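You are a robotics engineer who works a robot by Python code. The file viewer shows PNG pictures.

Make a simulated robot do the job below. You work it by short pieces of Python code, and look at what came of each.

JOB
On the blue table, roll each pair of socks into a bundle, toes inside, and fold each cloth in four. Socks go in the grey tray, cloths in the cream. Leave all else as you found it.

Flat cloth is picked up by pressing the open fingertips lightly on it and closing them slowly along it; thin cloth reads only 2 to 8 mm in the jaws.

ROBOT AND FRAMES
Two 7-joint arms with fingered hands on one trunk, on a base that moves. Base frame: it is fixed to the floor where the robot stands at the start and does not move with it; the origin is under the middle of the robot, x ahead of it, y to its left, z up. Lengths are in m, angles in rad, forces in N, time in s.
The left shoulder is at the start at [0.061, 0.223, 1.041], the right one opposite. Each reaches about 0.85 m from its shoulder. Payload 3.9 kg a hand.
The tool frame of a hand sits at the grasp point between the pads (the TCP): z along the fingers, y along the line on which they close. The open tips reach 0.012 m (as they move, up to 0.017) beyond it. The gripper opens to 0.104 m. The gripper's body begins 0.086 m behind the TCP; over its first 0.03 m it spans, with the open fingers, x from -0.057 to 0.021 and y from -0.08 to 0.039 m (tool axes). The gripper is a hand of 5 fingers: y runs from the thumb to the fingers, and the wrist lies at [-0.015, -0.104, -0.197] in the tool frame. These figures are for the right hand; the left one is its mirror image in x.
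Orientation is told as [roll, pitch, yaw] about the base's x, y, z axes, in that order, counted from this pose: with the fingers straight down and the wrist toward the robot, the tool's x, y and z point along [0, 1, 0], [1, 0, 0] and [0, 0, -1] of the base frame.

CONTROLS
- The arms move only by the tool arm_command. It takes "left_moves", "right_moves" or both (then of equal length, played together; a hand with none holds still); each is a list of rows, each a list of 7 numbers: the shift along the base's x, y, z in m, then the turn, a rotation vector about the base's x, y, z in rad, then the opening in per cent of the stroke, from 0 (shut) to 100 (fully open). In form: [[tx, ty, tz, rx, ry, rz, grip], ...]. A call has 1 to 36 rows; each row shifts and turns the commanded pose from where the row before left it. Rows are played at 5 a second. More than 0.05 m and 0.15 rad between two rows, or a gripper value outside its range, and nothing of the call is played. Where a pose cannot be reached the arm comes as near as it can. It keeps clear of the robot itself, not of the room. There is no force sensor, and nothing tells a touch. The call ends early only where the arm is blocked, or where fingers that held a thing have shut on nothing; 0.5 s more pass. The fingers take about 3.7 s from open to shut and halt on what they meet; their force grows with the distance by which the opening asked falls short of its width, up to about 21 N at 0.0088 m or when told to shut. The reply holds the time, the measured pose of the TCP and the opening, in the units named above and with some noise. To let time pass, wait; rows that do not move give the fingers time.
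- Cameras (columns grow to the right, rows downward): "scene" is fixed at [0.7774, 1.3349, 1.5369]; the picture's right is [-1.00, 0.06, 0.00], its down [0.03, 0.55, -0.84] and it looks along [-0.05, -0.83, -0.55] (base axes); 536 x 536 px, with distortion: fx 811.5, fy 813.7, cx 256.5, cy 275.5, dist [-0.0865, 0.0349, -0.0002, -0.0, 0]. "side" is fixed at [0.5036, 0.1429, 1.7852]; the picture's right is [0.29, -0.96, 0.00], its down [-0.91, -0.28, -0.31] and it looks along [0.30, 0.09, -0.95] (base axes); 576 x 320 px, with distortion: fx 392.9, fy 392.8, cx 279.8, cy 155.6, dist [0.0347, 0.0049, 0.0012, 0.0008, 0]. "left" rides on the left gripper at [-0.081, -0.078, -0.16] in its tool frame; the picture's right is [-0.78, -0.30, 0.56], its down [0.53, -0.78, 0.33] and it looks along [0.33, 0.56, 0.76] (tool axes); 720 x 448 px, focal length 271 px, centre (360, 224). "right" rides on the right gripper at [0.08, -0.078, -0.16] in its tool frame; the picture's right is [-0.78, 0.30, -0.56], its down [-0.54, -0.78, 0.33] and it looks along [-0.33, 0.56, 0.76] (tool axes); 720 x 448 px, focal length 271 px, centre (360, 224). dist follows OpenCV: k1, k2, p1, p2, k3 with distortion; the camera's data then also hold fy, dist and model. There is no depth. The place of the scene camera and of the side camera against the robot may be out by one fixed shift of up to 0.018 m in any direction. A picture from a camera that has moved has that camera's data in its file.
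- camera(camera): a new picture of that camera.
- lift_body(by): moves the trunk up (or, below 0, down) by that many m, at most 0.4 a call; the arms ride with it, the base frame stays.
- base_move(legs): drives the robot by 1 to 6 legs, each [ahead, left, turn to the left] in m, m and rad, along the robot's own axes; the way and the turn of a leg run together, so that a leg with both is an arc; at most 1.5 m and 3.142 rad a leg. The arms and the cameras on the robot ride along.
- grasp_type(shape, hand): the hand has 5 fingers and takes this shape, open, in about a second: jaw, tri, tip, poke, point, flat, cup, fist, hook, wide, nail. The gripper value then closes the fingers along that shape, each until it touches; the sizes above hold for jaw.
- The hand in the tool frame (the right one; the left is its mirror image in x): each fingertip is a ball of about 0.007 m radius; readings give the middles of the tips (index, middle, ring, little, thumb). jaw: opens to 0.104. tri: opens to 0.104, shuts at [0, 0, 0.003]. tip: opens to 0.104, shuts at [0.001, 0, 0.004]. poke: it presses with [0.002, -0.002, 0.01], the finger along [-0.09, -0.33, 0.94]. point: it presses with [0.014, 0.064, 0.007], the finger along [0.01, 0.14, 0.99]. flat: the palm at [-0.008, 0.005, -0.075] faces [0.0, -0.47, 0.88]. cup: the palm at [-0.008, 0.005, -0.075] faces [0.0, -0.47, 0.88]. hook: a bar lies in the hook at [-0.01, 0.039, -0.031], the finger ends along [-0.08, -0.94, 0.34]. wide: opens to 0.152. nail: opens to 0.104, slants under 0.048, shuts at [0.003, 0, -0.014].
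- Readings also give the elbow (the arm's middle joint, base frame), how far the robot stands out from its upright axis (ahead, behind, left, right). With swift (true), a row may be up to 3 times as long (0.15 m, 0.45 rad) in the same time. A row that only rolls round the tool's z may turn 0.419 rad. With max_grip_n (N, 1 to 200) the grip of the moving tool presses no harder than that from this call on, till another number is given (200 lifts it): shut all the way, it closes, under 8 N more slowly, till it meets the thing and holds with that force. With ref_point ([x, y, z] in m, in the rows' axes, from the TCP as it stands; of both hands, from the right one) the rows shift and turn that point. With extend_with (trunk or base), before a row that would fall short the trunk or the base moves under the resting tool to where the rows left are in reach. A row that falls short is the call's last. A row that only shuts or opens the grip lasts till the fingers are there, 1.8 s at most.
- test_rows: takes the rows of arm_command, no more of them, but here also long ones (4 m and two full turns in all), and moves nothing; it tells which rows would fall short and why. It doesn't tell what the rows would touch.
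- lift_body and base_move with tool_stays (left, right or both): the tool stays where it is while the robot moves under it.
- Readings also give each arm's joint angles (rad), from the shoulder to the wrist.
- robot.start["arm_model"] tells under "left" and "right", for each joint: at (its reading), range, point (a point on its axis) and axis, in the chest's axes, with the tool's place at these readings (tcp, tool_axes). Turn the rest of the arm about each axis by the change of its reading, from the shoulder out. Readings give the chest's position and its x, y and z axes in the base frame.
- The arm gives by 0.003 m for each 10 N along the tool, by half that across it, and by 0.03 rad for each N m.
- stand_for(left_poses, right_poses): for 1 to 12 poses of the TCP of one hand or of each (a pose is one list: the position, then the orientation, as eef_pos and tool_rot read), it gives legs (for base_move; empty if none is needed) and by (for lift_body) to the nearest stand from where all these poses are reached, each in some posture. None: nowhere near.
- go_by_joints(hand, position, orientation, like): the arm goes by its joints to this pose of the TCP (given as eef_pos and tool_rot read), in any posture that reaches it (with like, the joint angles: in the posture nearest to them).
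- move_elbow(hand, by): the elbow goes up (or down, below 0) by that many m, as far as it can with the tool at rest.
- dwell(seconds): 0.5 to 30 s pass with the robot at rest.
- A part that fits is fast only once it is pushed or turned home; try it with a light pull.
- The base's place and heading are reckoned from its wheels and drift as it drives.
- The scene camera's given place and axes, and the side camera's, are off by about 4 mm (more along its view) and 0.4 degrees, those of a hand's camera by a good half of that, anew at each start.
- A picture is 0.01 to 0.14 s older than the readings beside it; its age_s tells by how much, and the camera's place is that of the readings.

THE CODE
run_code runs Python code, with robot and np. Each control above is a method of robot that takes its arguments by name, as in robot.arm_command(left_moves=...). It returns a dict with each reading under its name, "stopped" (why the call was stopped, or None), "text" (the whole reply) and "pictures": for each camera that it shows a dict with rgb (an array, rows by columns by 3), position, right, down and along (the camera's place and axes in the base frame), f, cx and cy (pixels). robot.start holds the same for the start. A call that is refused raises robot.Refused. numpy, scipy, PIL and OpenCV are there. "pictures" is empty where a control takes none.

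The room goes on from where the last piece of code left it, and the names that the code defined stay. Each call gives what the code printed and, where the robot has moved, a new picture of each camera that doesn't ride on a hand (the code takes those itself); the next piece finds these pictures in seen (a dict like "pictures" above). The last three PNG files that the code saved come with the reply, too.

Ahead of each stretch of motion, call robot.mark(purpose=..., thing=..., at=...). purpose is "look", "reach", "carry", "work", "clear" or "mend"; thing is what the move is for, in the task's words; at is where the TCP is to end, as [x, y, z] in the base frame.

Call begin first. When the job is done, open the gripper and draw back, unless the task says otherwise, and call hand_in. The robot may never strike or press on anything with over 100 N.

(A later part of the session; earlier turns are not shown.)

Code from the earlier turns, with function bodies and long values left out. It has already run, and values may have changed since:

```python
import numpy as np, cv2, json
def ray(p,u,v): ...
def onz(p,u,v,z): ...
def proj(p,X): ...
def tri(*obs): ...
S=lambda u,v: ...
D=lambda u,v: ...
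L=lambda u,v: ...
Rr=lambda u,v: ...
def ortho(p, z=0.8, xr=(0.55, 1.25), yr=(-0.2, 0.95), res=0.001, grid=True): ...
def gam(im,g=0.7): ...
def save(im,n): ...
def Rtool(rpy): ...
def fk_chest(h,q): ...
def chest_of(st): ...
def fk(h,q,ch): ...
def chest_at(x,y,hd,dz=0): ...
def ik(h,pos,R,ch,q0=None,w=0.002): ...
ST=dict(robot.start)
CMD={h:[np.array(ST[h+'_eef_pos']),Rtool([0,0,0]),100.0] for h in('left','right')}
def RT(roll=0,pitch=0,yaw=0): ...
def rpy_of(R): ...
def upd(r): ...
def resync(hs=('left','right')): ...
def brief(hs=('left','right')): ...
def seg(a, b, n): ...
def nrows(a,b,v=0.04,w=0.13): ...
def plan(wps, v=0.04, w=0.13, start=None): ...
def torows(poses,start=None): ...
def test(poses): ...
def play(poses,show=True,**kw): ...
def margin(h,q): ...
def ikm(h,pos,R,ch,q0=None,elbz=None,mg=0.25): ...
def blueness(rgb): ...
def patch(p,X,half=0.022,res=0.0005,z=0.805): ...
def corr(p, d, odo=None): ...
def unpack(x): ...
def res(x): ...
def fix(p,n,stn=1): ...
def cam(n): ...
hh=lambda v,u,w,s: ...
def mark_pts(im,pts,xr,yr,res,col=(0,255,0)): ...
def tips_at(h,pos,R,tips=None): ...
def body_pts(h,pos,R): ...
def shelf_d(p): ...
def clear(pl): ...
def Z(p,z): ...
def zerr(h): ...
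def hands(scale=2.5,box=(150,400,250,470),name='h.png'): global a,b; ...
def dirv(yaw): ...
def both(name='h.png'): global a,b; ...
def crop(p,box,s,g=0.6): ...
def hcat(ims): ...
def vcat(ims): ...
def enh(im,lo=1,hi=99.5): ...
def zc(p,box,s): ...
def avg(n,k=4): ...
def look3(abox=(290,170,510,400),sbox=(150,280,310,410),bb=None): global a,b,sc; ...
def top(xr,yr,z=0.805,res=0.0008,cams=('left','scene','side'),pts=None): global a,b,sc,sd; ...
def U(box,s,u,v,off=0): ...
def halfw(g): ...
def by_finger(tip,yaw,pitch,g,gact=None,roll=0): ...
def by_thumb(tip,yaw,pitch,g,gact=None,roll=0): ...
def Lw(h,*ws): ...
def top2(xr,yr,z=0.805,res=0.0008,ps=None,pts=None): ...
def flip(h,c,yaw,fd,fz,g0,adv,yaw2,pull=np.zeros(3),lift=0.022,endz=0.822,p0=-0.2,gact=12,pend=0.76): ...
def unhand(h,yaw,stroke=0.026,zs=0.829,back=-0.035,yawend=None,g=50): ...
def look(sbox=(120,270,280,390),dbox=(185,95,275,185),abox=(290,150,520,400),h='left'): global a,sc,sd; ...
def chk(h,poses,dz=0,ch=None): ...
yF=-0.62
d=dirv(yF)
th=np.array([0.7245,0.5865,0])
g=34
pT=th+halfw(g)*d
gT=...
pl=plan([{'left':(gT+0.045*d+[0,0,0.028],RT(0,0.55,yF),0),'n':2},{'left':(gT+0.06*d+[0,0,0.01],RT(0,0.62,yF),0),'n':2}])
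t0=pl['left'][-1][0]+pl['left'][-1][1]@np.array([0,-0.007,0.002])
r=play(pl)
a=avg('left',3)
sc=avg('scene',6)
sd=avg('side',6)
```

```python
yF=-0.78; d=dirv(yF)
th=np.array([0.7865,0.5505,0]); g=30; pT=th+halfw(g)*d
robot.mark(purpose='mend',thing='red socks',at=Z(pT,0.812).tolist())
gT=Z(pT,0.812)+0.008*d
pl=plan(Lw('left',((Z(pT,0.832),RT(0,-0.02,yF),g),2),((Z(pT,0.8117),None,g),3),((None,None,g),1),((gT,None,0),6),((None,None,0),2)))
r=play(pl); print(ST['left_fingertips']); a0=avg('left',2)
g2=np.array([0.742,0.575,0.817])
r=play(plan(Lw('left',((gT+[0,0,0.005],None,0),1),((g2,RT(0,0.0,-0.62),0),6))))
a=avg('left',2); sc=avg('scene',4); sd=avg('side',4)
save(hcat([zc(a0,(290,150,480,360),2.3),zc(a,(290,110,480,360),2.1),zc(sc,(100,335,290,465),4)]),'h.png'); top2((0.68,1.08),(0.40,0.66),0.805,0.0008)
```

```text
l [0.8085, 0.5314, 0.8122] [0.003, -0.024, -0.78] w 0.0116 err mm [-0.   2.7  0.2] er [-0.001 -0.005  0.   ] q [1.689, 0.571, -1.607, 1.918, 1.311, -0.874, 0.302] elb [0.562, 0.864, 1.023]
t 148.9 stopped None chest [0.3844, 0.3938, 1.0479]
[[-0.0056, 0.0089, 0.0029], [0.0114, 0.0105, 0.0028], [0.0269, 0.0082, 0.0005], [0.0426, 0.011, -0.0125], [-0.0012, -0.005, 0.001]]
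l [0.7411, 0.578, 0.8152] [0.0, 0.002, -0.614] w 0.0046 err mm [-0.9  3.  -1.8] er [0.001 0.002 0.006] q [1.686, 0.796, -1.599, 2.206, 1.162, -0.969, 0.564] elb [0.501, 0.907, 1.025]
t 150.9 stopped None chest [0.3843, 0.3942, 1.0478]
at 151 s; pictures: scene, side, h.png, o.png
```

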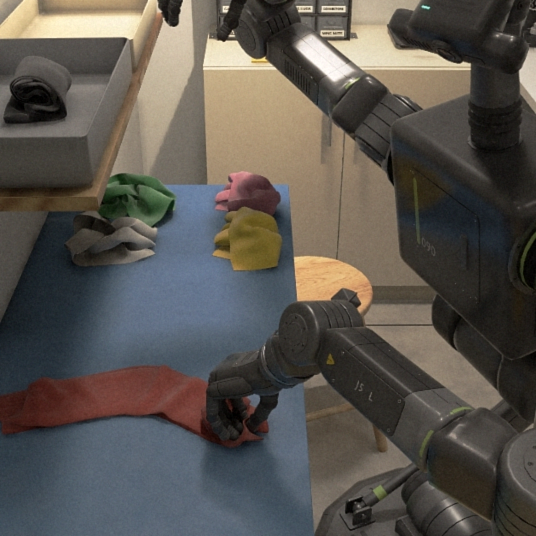

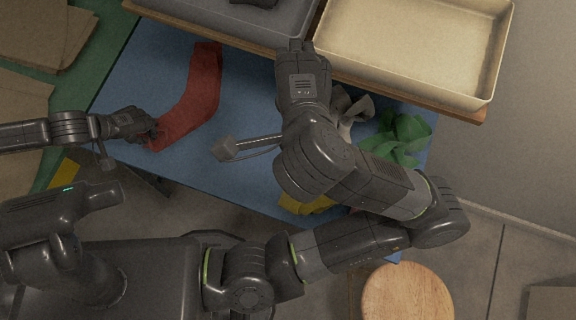

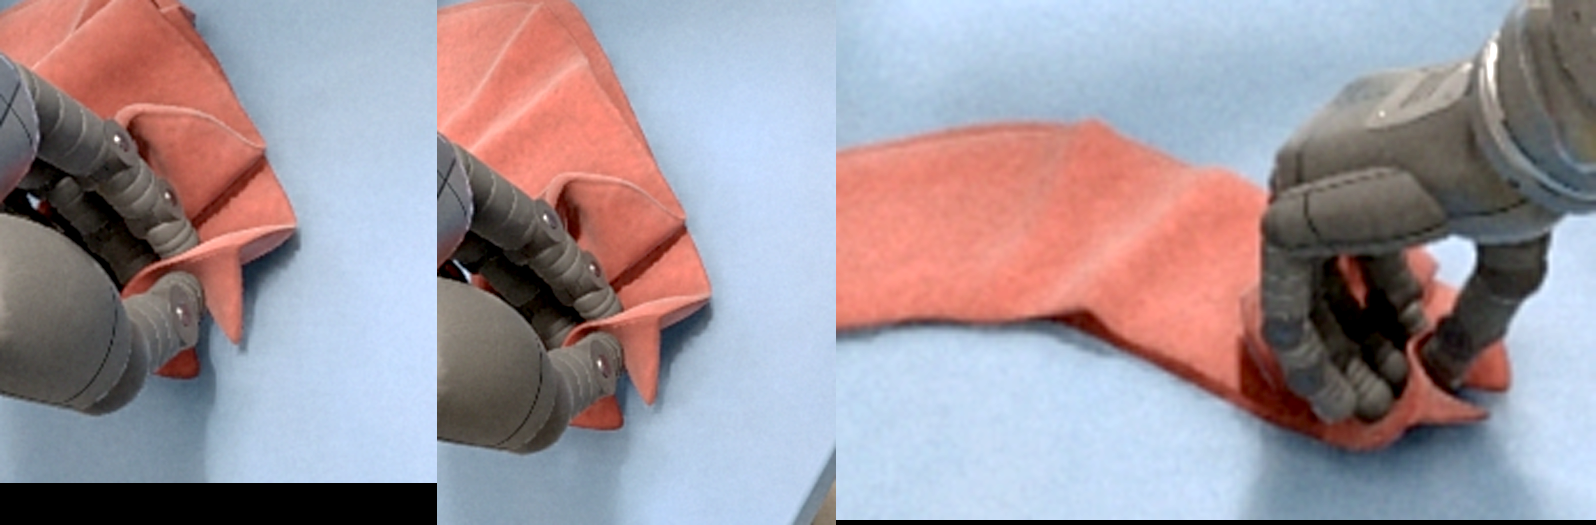

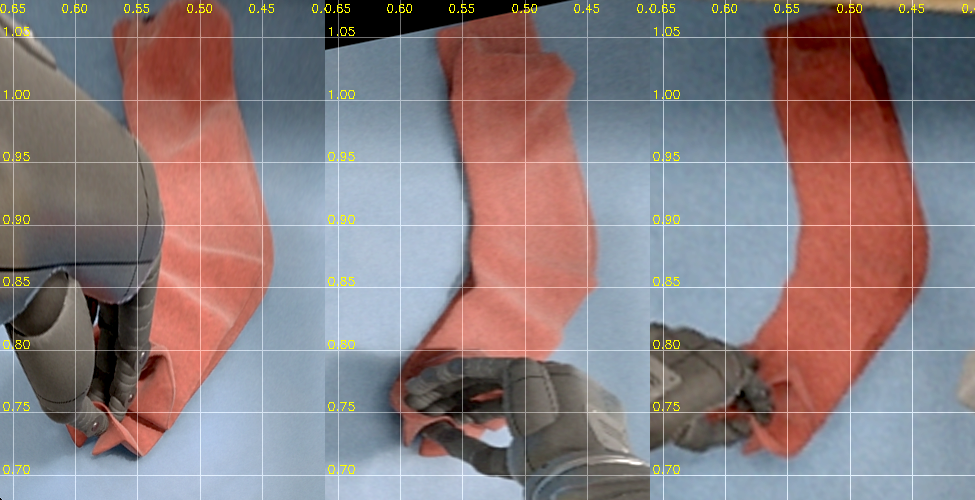

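```python
yF=-0.62; d=dirv(yF); gT=Z(g2,0.8125)
robot.mark(purpose='work',thing='red socks',at=(gT+0.06*d).tolist())
pl=plan(Lw('left',((gT+0.004*d+[0,0,0.022],RT(0,0.15,yF),0),2),((gT+0.024*d+[0,0,0.036],RT(0,0.4,yF),0),2),((gT+0.048*d+[0,0,0.032],RT(0,0.6,yF),0),2),((gT+0.064*d+[0,0,0.016],RT(0,0.7,yF),0),2)))
t0=pl['left'][-1][0]+pl['left'][-1][1]@np.array([0,-0.007,0.002]); print(t0)
pl['left']+=plan(Lw('left',(by_thumb(t0+0.004*d+[0,0,0.001],yF,0.4,14),3),(by_thumb(Z(t0+0.012*d,0.828),yF,0.0,28),3),
      (by_thumb(Z(t0+0.035*d,0.825),yF,-0.15,34),3),(by_thumb(Z(t0+0.038*d,0.852),yF,-0.1,42),2),(by_thumb([0.75,0.57,0.868],yF,-0.05,48),3)),start={'left':pl['left'][-1],'right':CMD['right']})['left']
clear(pl); r=play(pl)
look(sbox=(130,345,290,465),dbox=(115,80,205,170)); top2((0.69,0.94),(0.42,0.66),0.808,0.0005)
```

```text
[0.7887 0.5417 0.8315]
left rows 23 shelf clearance 0.031 at 7 body over table 0.023
l [0.7751, 0.5547, 0.8707] [0.002, -0.052, -0.616] w 0.0489 err mm [-1.   3.3 -1.7] er [ 0.    -0.003  0.004] q [1.801, 0.7, -1.555, 2.117, 1.274, -0.977, 0.567] elb [0.529, 0.89, 1.055]
t 156.1 stopped None chest [0.3842, 0.3943, 1.048]
at 156 s; pictures: scene, side, h.png, o.png
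```

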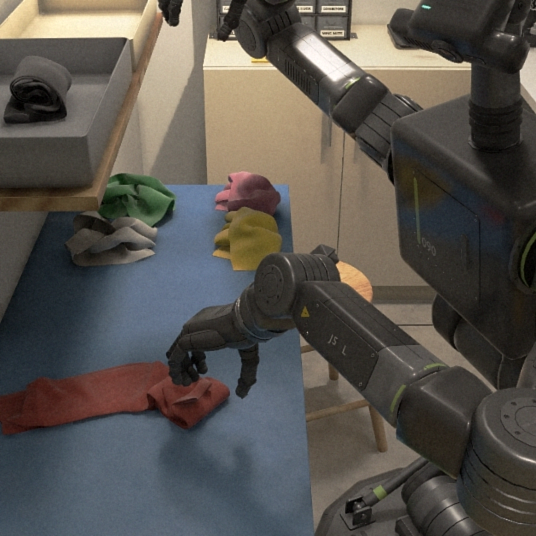

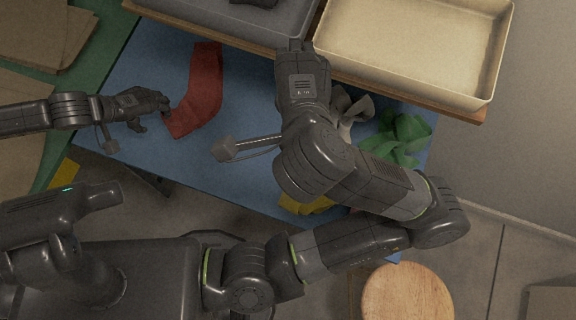

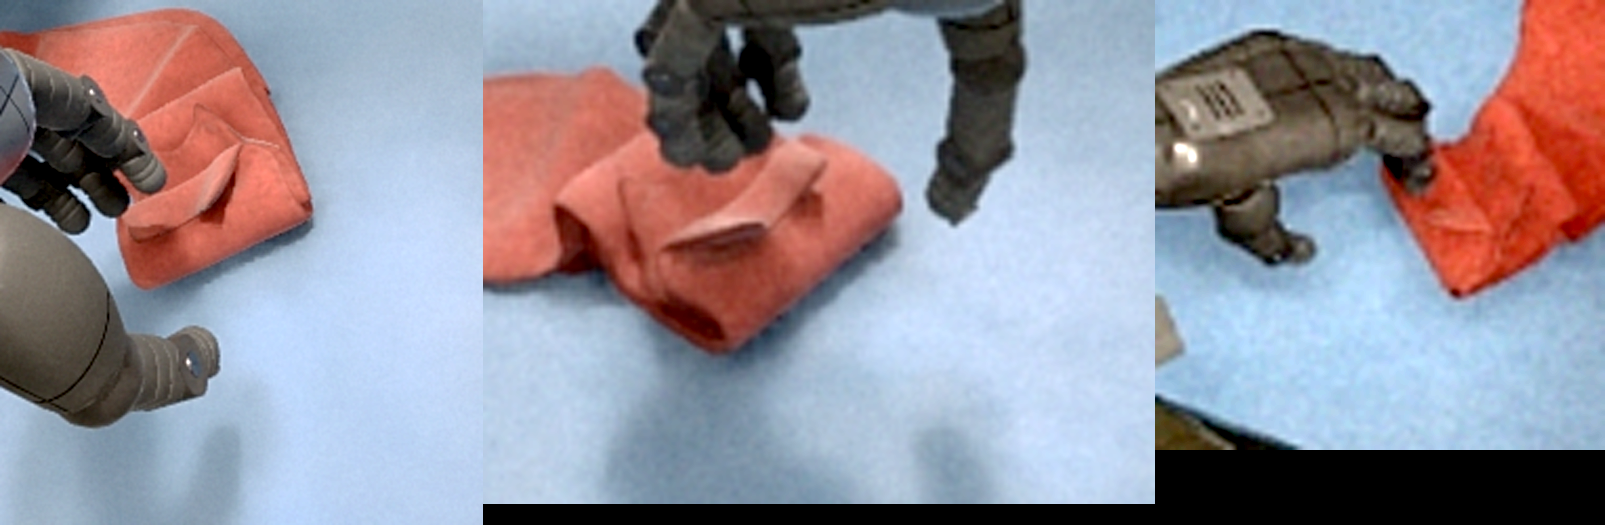

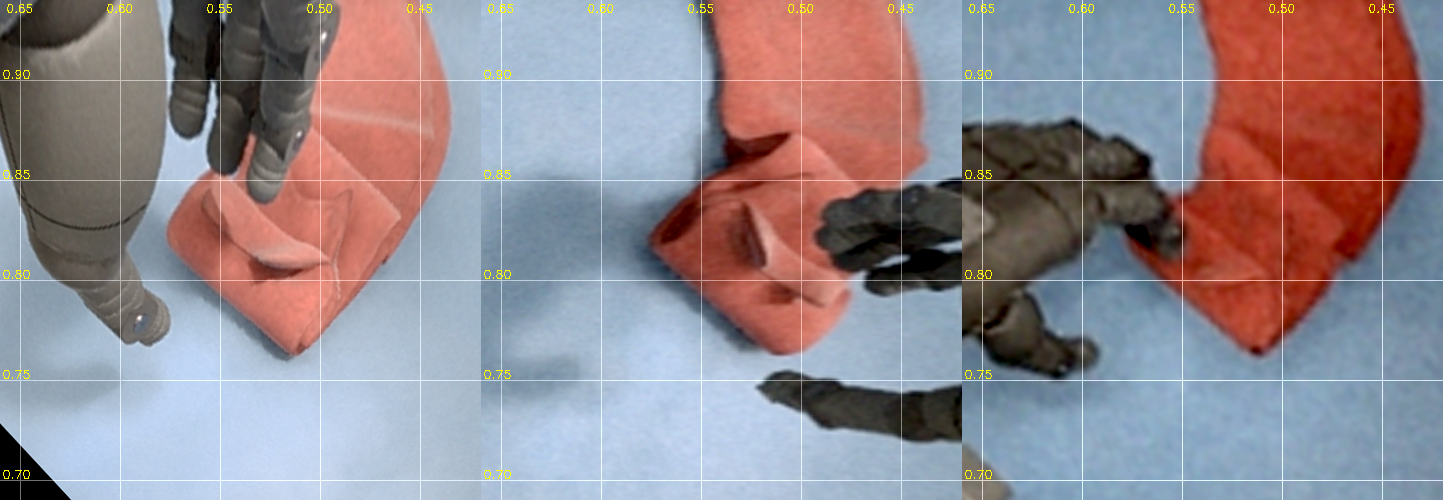

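```python
c=np.array([0.791,0.544,0]); yF=-0.75; d=dirv(yF); f=Z(c+0.042*d,0.8145)
robot.mark(purpose='work',thing='red socks',at=f.tolist())
pl=plan(Lw('left',(by_finger(Z(c+0.004*d,0.835),yF,-0.1,46),2),(by_finger(Z(c+0.034*d,0.827),yF,-0.1,46),3),(by_finger(f,yF,-0.09,46),2),
   (by_finger(f,yF,-0.11,31),3),(by_finger(f,yF,0.08,20),3),(by_finger(f,yF,0.28,0,9),4),(by_finger(f,yF,0.28,0,9),1)))
f2=np.array([0.778,0.548,0.83])
pl['left']+=plan(Lw('left',(by_finger(f+[-0.012,0.01,0.012],-0.72,0.3,0,6),2),(by_finger(f2,-0.62,0.38,0,6),3)),start={'left':pl['left'][-1],'right':CMD['right']})['left']
clear(pl); r=play(pl); print(ST['left_fingertips'])
look(sbox=(130,345,290,465),dbox=(125,75,215,165)); top2((0.69,1.09),(0.42,0.66),0.805,0.0008)
```

```text
left rows 23 shelf clearance 0.071 at 18 body over table 0.035
l [0.7702, 0.5561, 0.8353] [0.0, 0.38, -0.618] w 0.0 err mm [-0.9  3.2 -2.2] er [0.    0.    0.002] q [1.874, 0.443, -1.665, 1.84, 1.552, -1.26, 0.452] elb [0.59, 0.834, 1.077]
t 161.2 stopped None chest [0.3847, 0.3937, 1.0483]
[[-0.0061, 0.0035, 0.0056], [0.0107, 0.0023, 0.0037], [0.0281, 0.0002, 0.001], [0.0427, 0.0023, -0.0118], [0.0008, -0.0039, 0.0037]]
at 162 s; pictures: scene, side, h.png, o.png
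```

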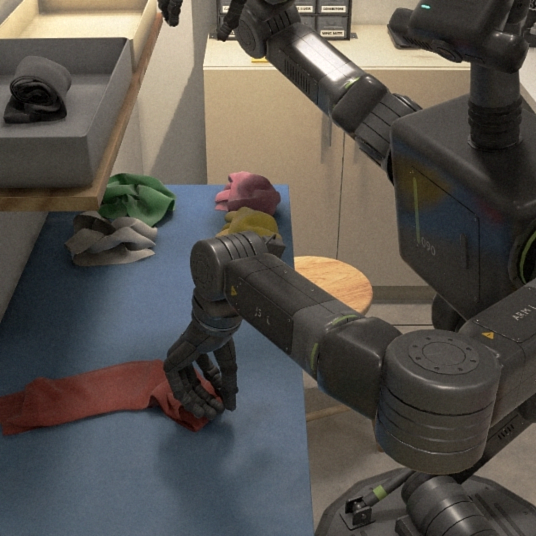

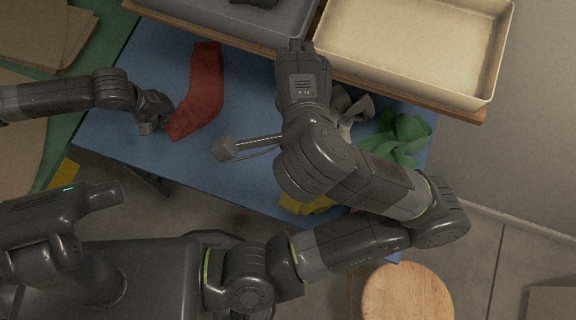

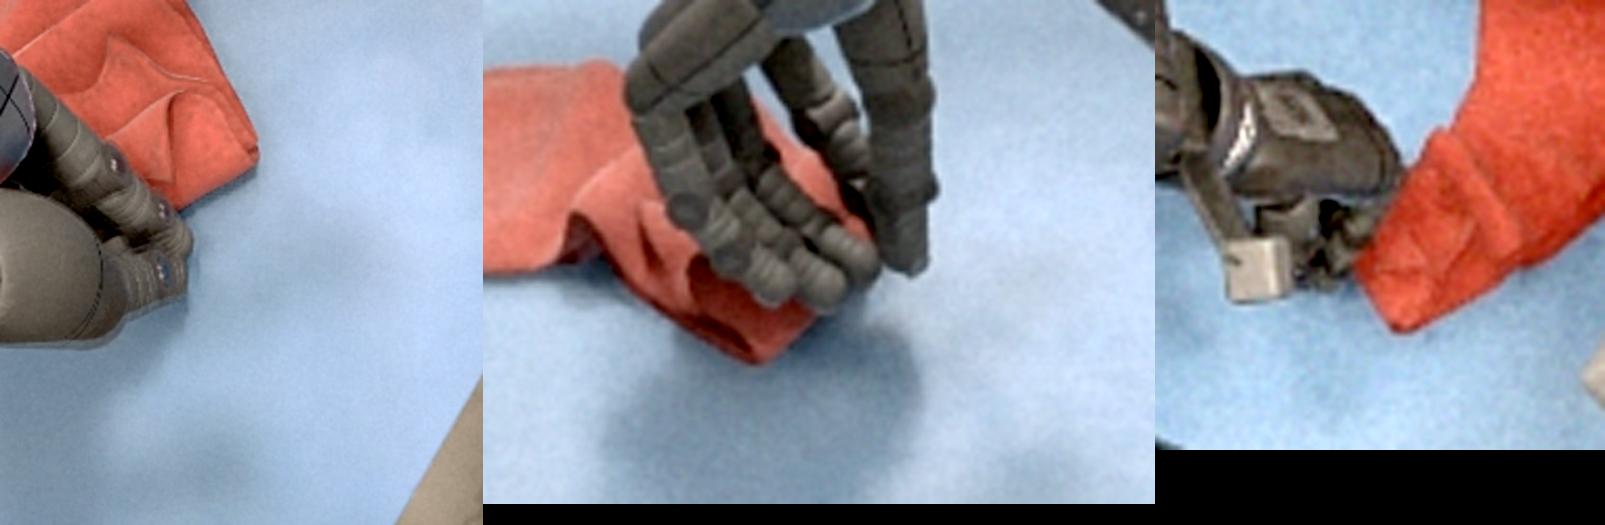

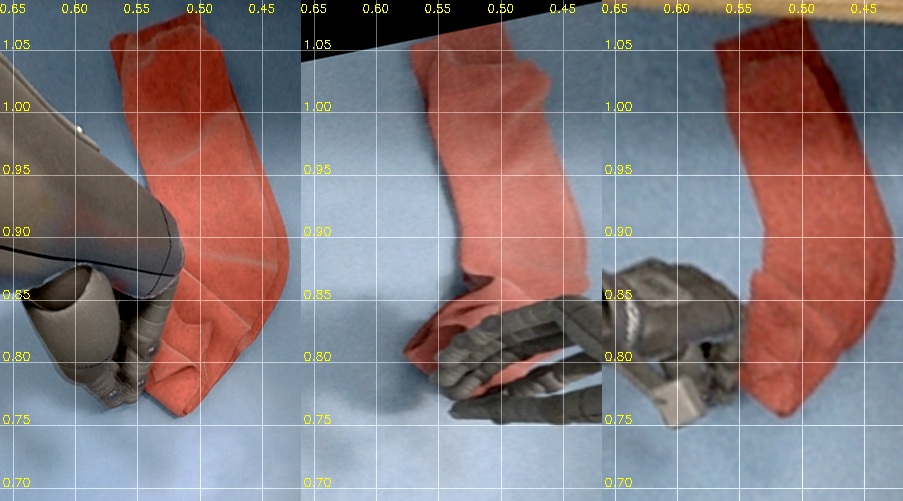

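```python
c=np.array([0.787,0.543,0]); yF=-0.76; d=dirv(yF); f=Z(c+0.038*d+[0.001,-0.003,0],0.8125)
robot.mark(purpose='mend',thing='red socks',at=f.tolist())
pl=plan(Lw('left',(by_finger(f+[0,0,0.028],yF,-0.05,44),8),(by_finger(f,yF,-0.085,44),3),(by_finger(f,yF,-0.085,44),1)))
r=play(pl); a0=avg('left',2)
pl=plan(Lw('left',(by_finger(f-0.004*d,yF,-0.12,26),4),(by_finger(f-0.008*d,yF,-0.12,0,8),5),(by_finger(f-0.008*d,yF,-0.12,0,8),2)))
r=play(pl); print(ST['left_fingertips'])
a=avg('left',2); sc=avg('scene',4)
save(hcat([zc(a0,(290,170,490,390),2.3),zc(a,(290,170,490,390),2.3),zc(sc,(130,345,270,455),4.5)]),'h.png')
```

```text
l [0.7927, 0.5371, 0.8153] [0.005, -0.094, -0.761] w 0.0467 err mm [-0.8  2.4  1.6] er [-0.003 -0.01  -0.001] q [1.695, 0.653, -1.628, 2.023, 1.229, -0.805, 0.384] elb [0.542, 0.881, 1.023]
t 165.1 stopped None chest [0.3844, 0.3941, 1.0468]
l [0.8002, 0.5298, 0.8155] [-0.002, -0.124, -0.763] w 0.0224 err mm [-0.9  2.2  0.6] er [-0.004 -0.002 -0.003] q [1.677, 0.639, -1.618, 2.005, 1.213, -0.777, 0.386] elb [0.545, 0.879, 1.018]
t 167.4 stopped None chest [0.3848, 0.3939, 1.0467]
[[-0.0053, 0.0164, 0.0033], [0.0109, 0.0166, 0.002], [0.0277, 0.0142, 0.0011], [0.0434, 0.0159, -0.0119], [-0.0013, -0.0074, 0.0002]]
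at 168 s; pictures: scene, side, h.png
```

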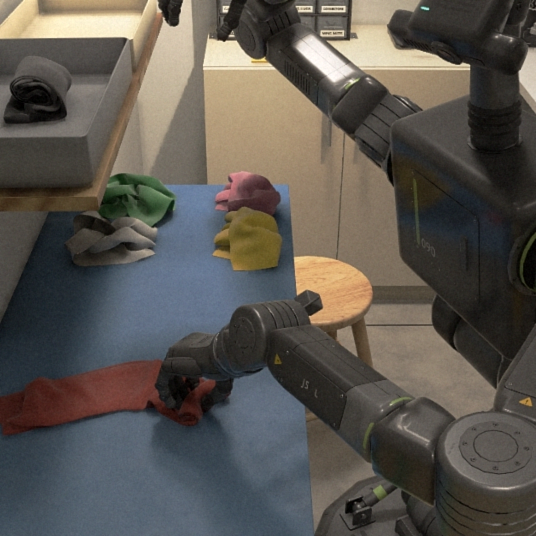

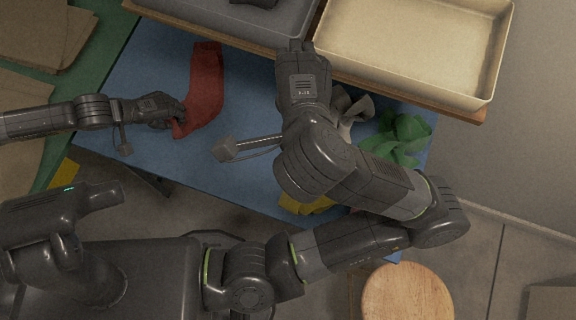

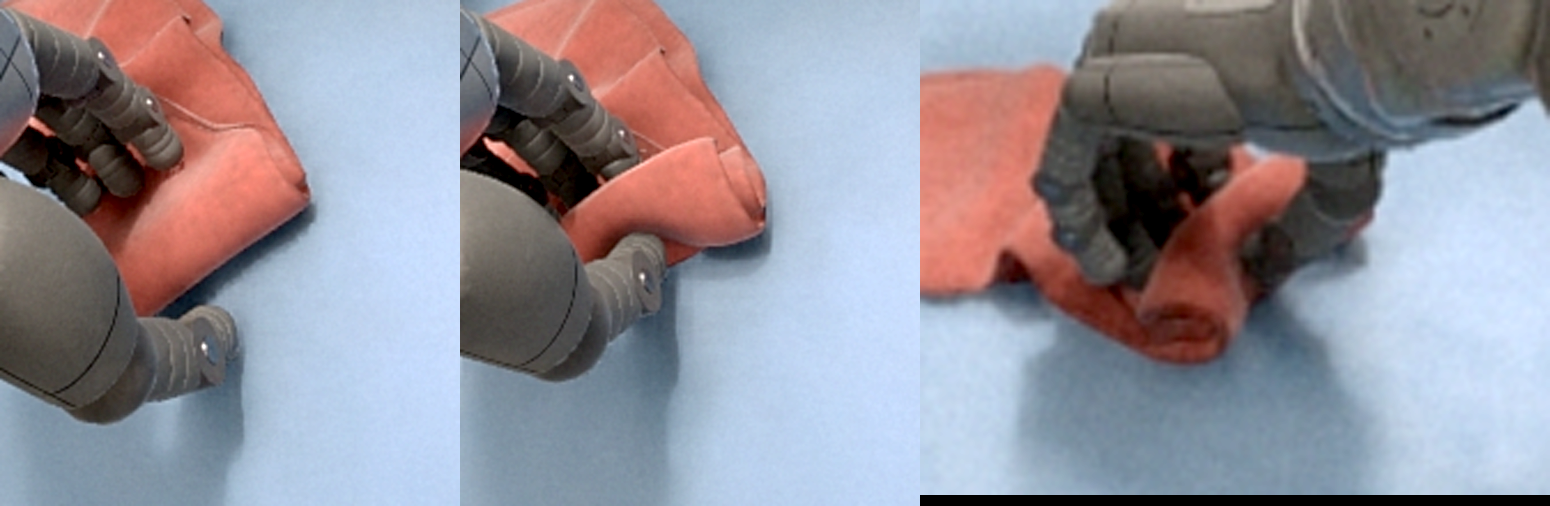

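```python
robot.mark(purpose='work',thing='red socks',at=[0.82,0.52,0.825])
yF=-0.62; d=dirv(yF); f2=np.array([0.775,0.548,0.824])
pl=plan(Lw('left',(by_finger(f-0.012*dirv(-0.76)+[0,0,0.008],-0.73,0.05,0,14),2),(by_finger(f2,yF,0.3,0,12),4),
   (by_finger(f2+0.004*d+[0,0,0.012],yF,0.48,0,10),2),(by_finger(f2+0.026*d+[0,0,0.011],yF,0.66,0,10),2),(by_finger(Z(f2+0.044*d,0.818),yF,0.75,0,10),2)))
clear(pl); r=play(pl); print(ST['left_fingertips'])
look(sbox=(110,340,270,460),dbox=(135,65,225,155))
```

```text
left rows 12 shelf clearance 0.021 at 10 body over table 0.021
l [0.8044, 0.5297, 0.8274] [0.002, 0.752, -0.613] w 0.0113 err mm [-1.   3.4 -2. ] er [0.002 0.001 0.006] q [1.859, 0.07, -1.721, 1.311, 1.74, -1.564, 0.269] elb [0.653, 0.73, 1.074]
t 171.0 stopped None chest [0.3854, 0.3929, 1.0481]
[[-0.0047, 0.0113, 0.0027], [0.0108, 0.012, 0.0029], [0.028, 0.0087, -0.0005], [0.0419, 0.0107, -0.0119], [-0.0004, -0.008, 0.0022]]
at 171 s; pictures: scene, side, h.png
```

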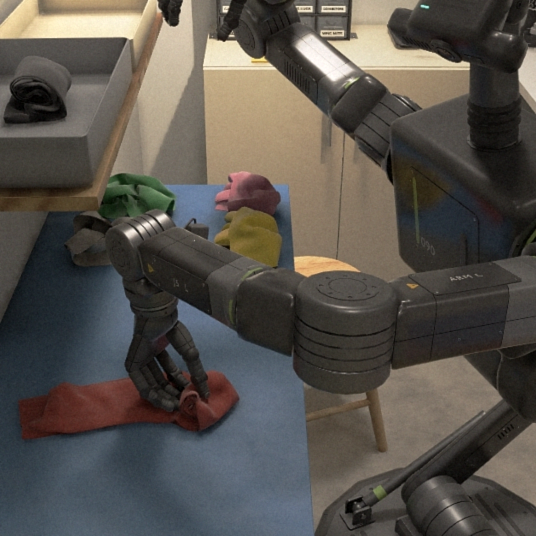

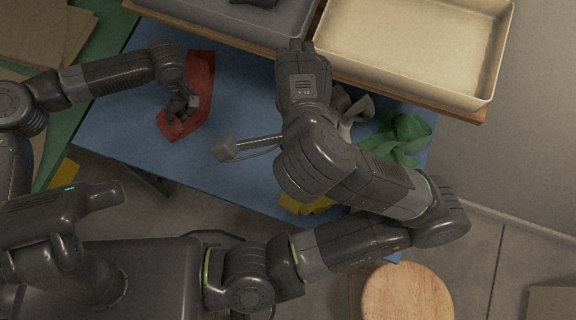

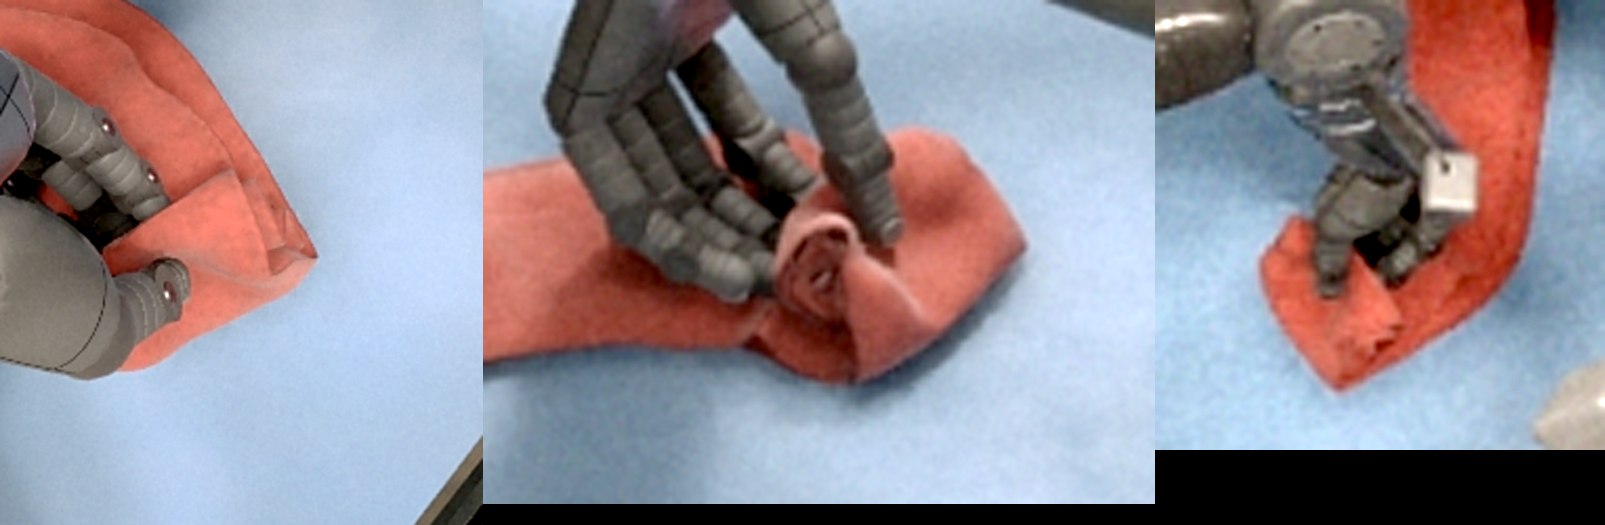

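```python
pl=unhand('left',-0.62,stroke=0.024,zs=0.829,back=-0.035,yawend=-0.55)
clear(pl); r=play(pl); look(sbox=(110,340,270,460),dbox=(135,65,225,155)); top2((0.72,1.07),(0.42,0.66),0.808,0.0006)
```

```text
left rows 14 shelf clearance 0.026 at 0 body over table 0.028
l [0.7927, 0.5396, 0.8828] [0.004, -0.051, -0.551] w 0.0508 err mm [-1.8  2.7 -1.7] er [ 0.003 -0.003 -0.001] q [1.862, 0.618, -1.581, 2.066, 1.257, -1.0, 0.681] elb [0.549, 0.874, 1.072]
t 174.3 stopped None chest [0.3845, 0.3941, 1.0477]
at 174 s; pictures: scene, side, h.png, o.png
```

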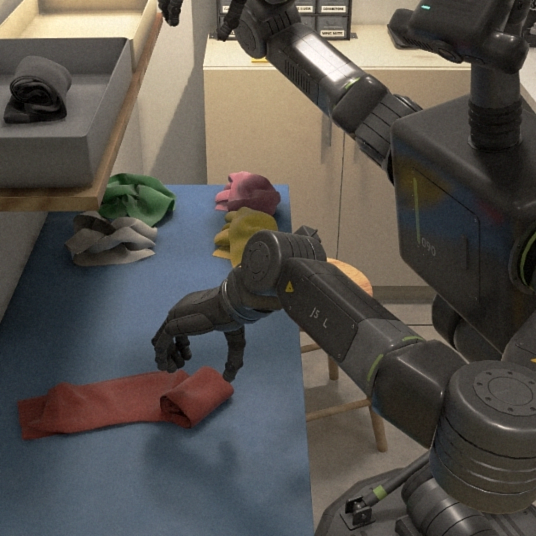

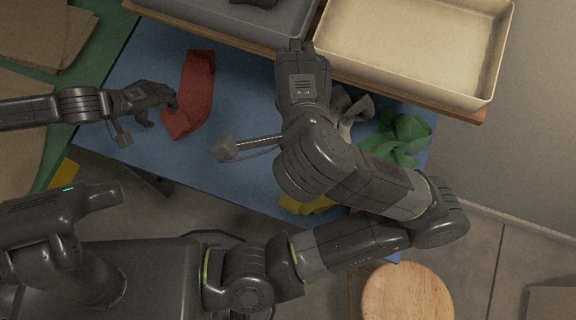

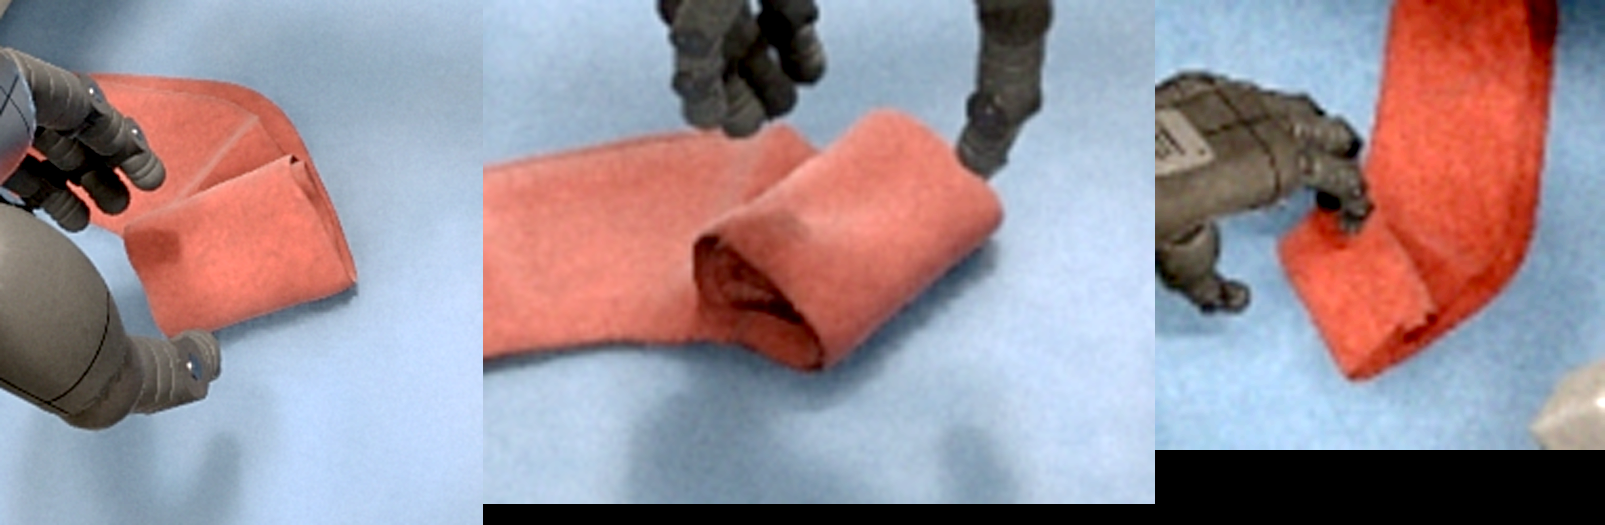

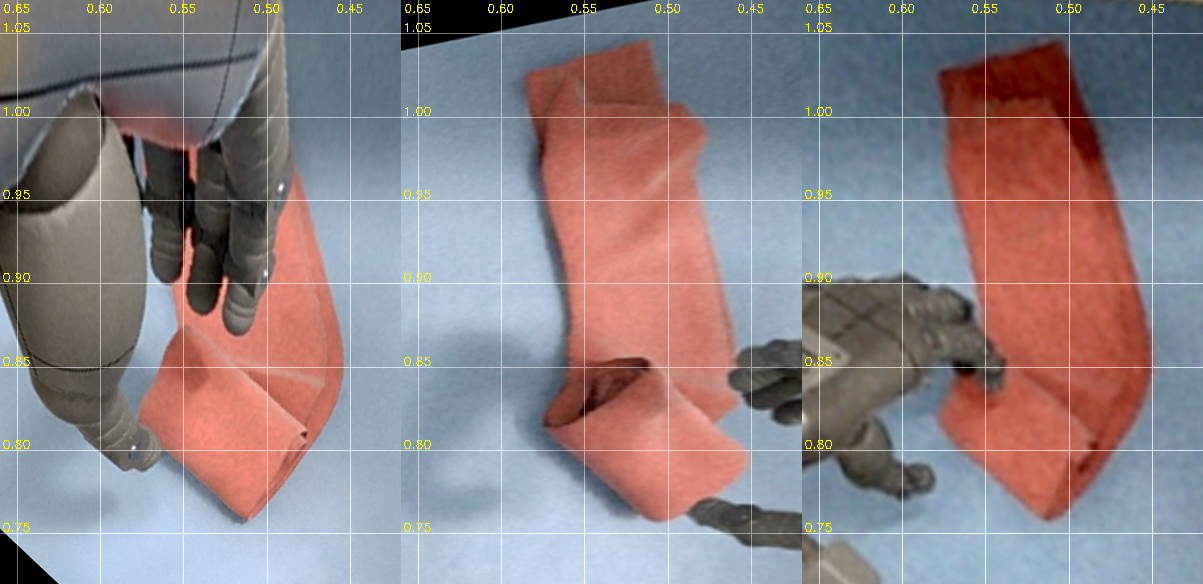

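```python
def pinch_up(h,c,yaw,fd,fz,g0,gact=12,zt=0.8095):
    d=dirv(yaw); f=Z(np.array(c)+fd*d,fz)
    pit=lambda g: -np.arcsin(np.clip((fz-zt)/(2*halfw(g)),0,0.4))
    return f,[(by_finger(f+[0,0,0.03],yaw,pit(g0),g0),2),(by_finger(f,yaw,pit(g0),g0),3),(by_finger(f,yaw,pit(g0*0.68),g0*0.68),3),(by_finger(f,yaw,pit(g0*0.45)*0.7,g0*0.45),3),(by_finger(f,yaw,0.1,0,gact),4),(by_finger(f,yaw,0.15,0,gact),1)]
robot.mark(purpose='work',thing='red socks',at=[0.805,0.525,0.825])
f,ws=pinch_up('left',[0.7885,0.5415,0],-0.70,0.045,0.817,50)
ws+=[(by_finger([0.805,0.514,0.84],-0.55,0.3,0,9),2),(by_finger([0.772,0.512,0.848],-0.1,0.42,0,9),4)]
pl=plan(Lw('left',*ws)); clear(pl); r=play(pl); print(ST['left_fingertips'])
look(sbox=(110,330,290,460),dbox=(135,75,225,165)); top2((0.70,1.05),(0.42,0.66),0.805,0.0008)
```

```text
left rows 22 shelf clearance 0.075 at 17 body over table 0.040
l [0.7609, 0.5157, 0.855] [0.002, 0.419, -0.098] w 0.0 err mm [-1.6  2.7 -1.4] er [ 0.002 -0.001  0.001] q [1.979, 0.325, -1.705, 1.855, 1.559, -1.347, 1.103] elb [0.609, 0.802, 1.11]
t 179.1 stopped None chest [0.385, 0.3934, 1.0476]
[[-0.0055, 0.0052, 0.0056], [0.0097, 0.0054, 0.0055], [0.0269, -0.0003, 0.0009], [0.0426, 0.0011, -0.0122], [0.0008, -0.0157, 0.0042]]
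at 180 s; pictures: scene, side, h.png, o.png
```

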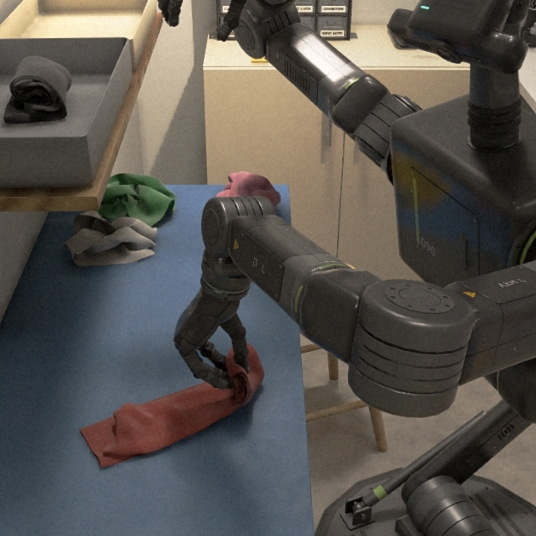

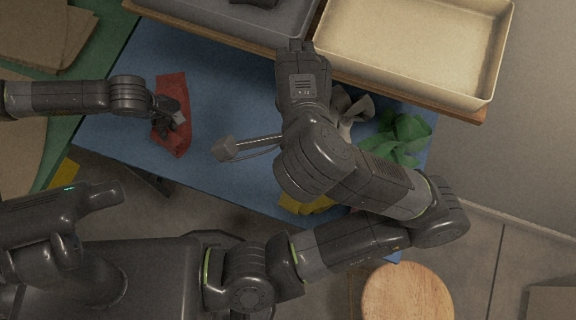

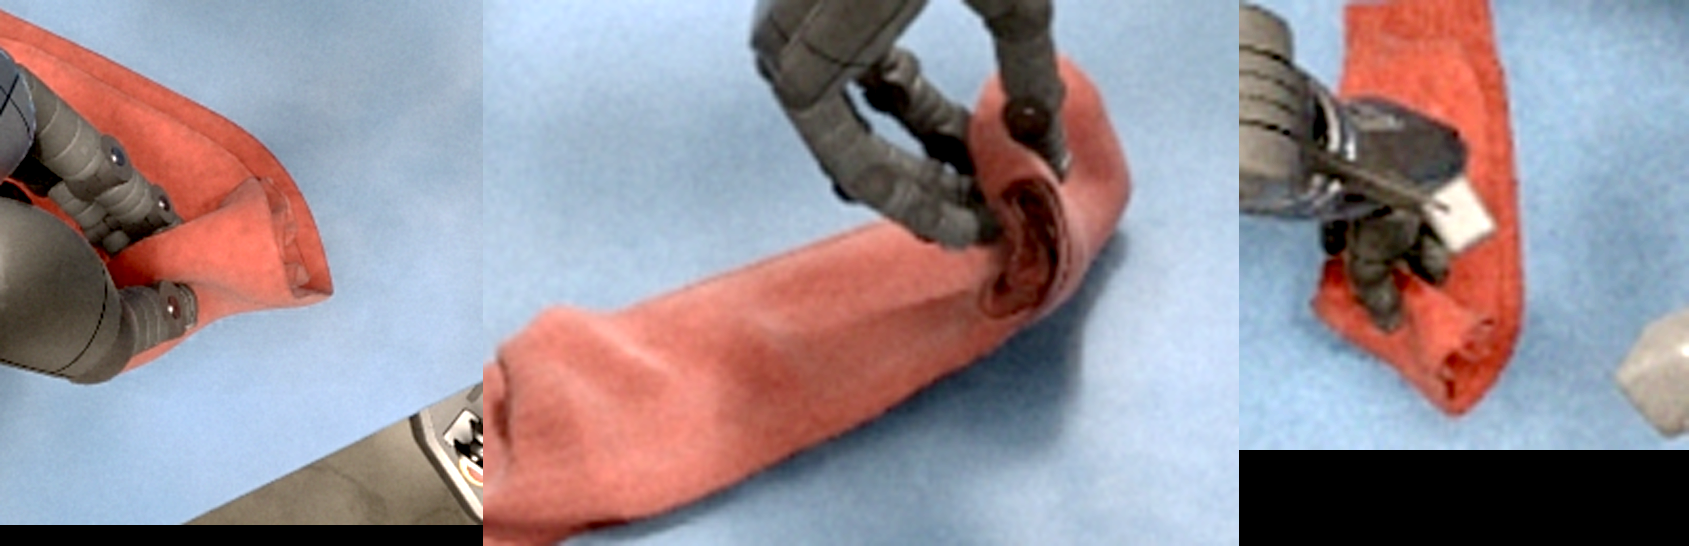

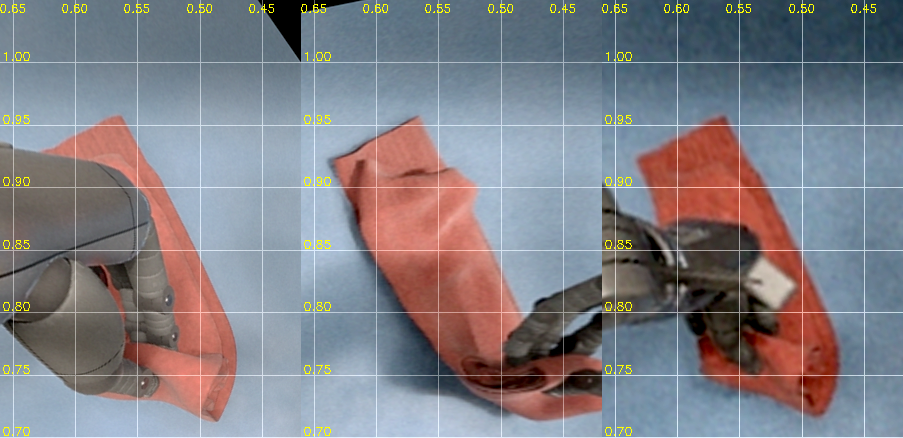

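```python
pl=plan(Lw('left',(by_finger([0.774,0.512,0.84],0.1,0.52,0,9),2),(by_finger([0.794,0.522,0.834],0.27,0.68,0,9),2),(by_finger([0.81,0.531,0.821],0.35,0.76,0,9),2)))
def chain(pl,h,fn):
    sv=CMD[h]; CMD[h]=pl[h][-1]
    try: p2=fn()
    finally: CMD[h]=sv
    return {h:pl[h]+p2[h]}
pl=chain(pl,'left',lambda:unhand('left',0.35,stroke=0.026,zs=0.829,back=-0.035,yawend=0.12))
clear(pl); r=play(pl); look(sbox=(90,340,270,470),dbox=(135,65,225,165)); top2((0.70,1.0),(0.42,0.68),0.81,0.0006)
```

```text
left rows 20 shelf clearance 0.025 at 5 body over table 0.023
l [0.7902, 0.5202, 0.8828] [0.002, -0.052, 0.124] w 0.0505 err mm [-1.8  3.8 -1.7] er [ 0.002 -0.002  0.004] q [2.143, 0.34, -1.833, 2.124, 1.1, -1.29, 1.693] elb [0.592, 0.802, 1.158]
t 184.3 stopped None chest [0.3847, 0.3936, 1.048]
at 185 s; pictures: scene, side, h.png, o.png
```

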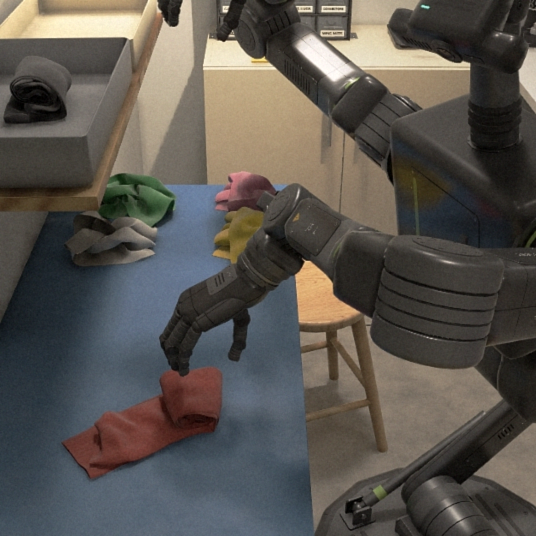

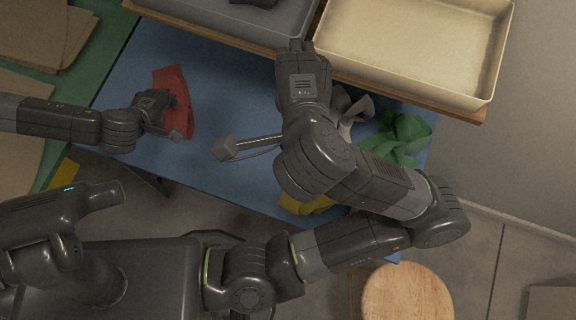

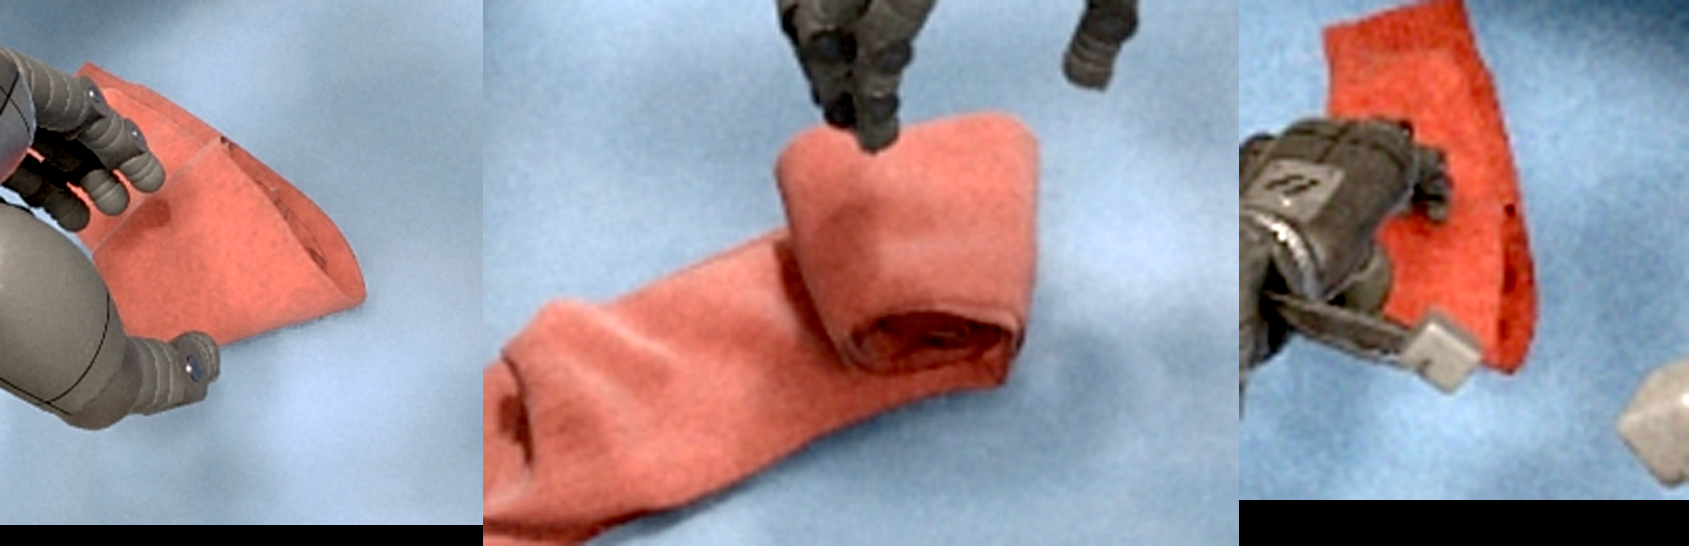

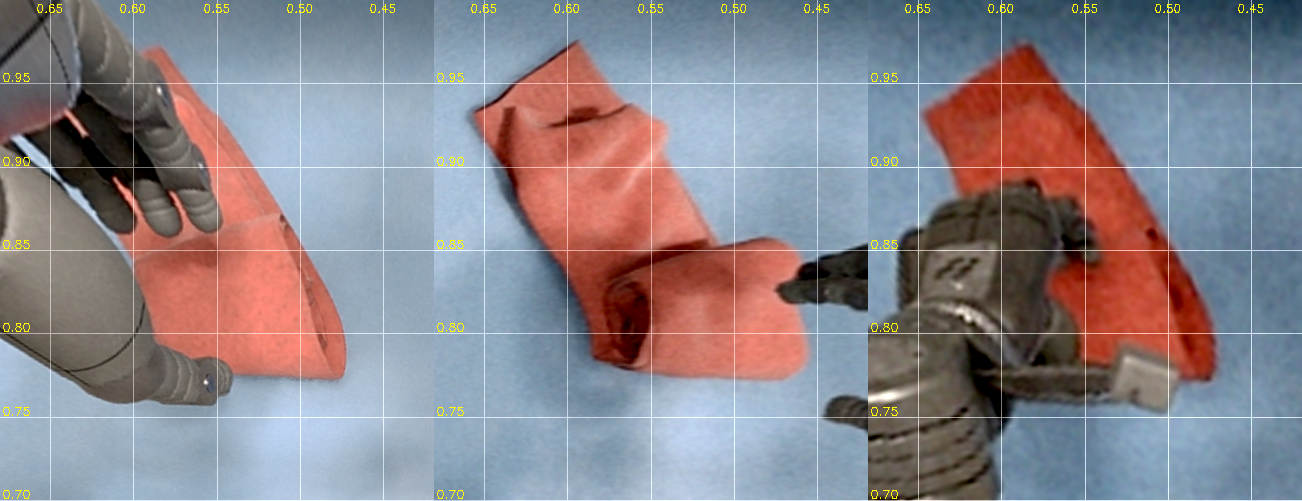

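```python
def flip2(h,c,yaw,fd,fz,g0,adv,yaw2,pull,lift=0.024,endz=0.823,gact=13,pend=0.76):
    f,ws=pinch_up(h,c,yaw,fd,fz,g0,gact); d2=dirv(yaw2); f2=f+np.array(pull)
    ws+=[(by_finger(f2+[0,0,lift],yaw+(yaw2-yaw)*0.4,0.42,0,gact-3),3),(by_finger(f2+0.55*adv*d2+[0,0,lift*0.85],yaw+(yaw2-yaw)*0.8,0.66,0,gact-3),2),(by_finger(Z(f2+adv*d2,endz),yaw2,pend,0,gact-3),2)]
    return plan(Lw(h,*ws))
robot.mark(purpose='work',thing='red socks',at=[0.83,0.54,0.83])
pl=flip2('left',[0.778,0.531,0],0.12,0.052,0.82,55,0.048,0.48,[-0.04,-0.02,0])
clear(pl); r=play(pl); print(ST['left_fingertips'])
look(sbox=(100,340,260,470),dbox=(135,65,225,165))
```

```text
left rows 24 shelf clearance 0.014 at 22 body over table 0.026
l [0.825, 0.5393, 0.8323] [0.0, 0.761, 0.482] w 0.0 err mm [-1.4  2.9 -2.2] er [-0.     0.001  0.002] q [1.918, 0.197, -1.806, 1.307, 1.89, -1.461, 1.203] elb [0.634, 0.768, 1.089]
t 190.0 stopped None chest [0.3855, 0.3937, 1.047]
[[-0.0061, 0.0101, 0.0054], [0.0116, 0.0085, 0.0052], [0.0276, 0.0026, 0.0012], [0.0431, 0.0022, -0.0125], [0.0008, -0.0112, 0.0041]]
at 190 s; pictures: scene, side, h.png
```

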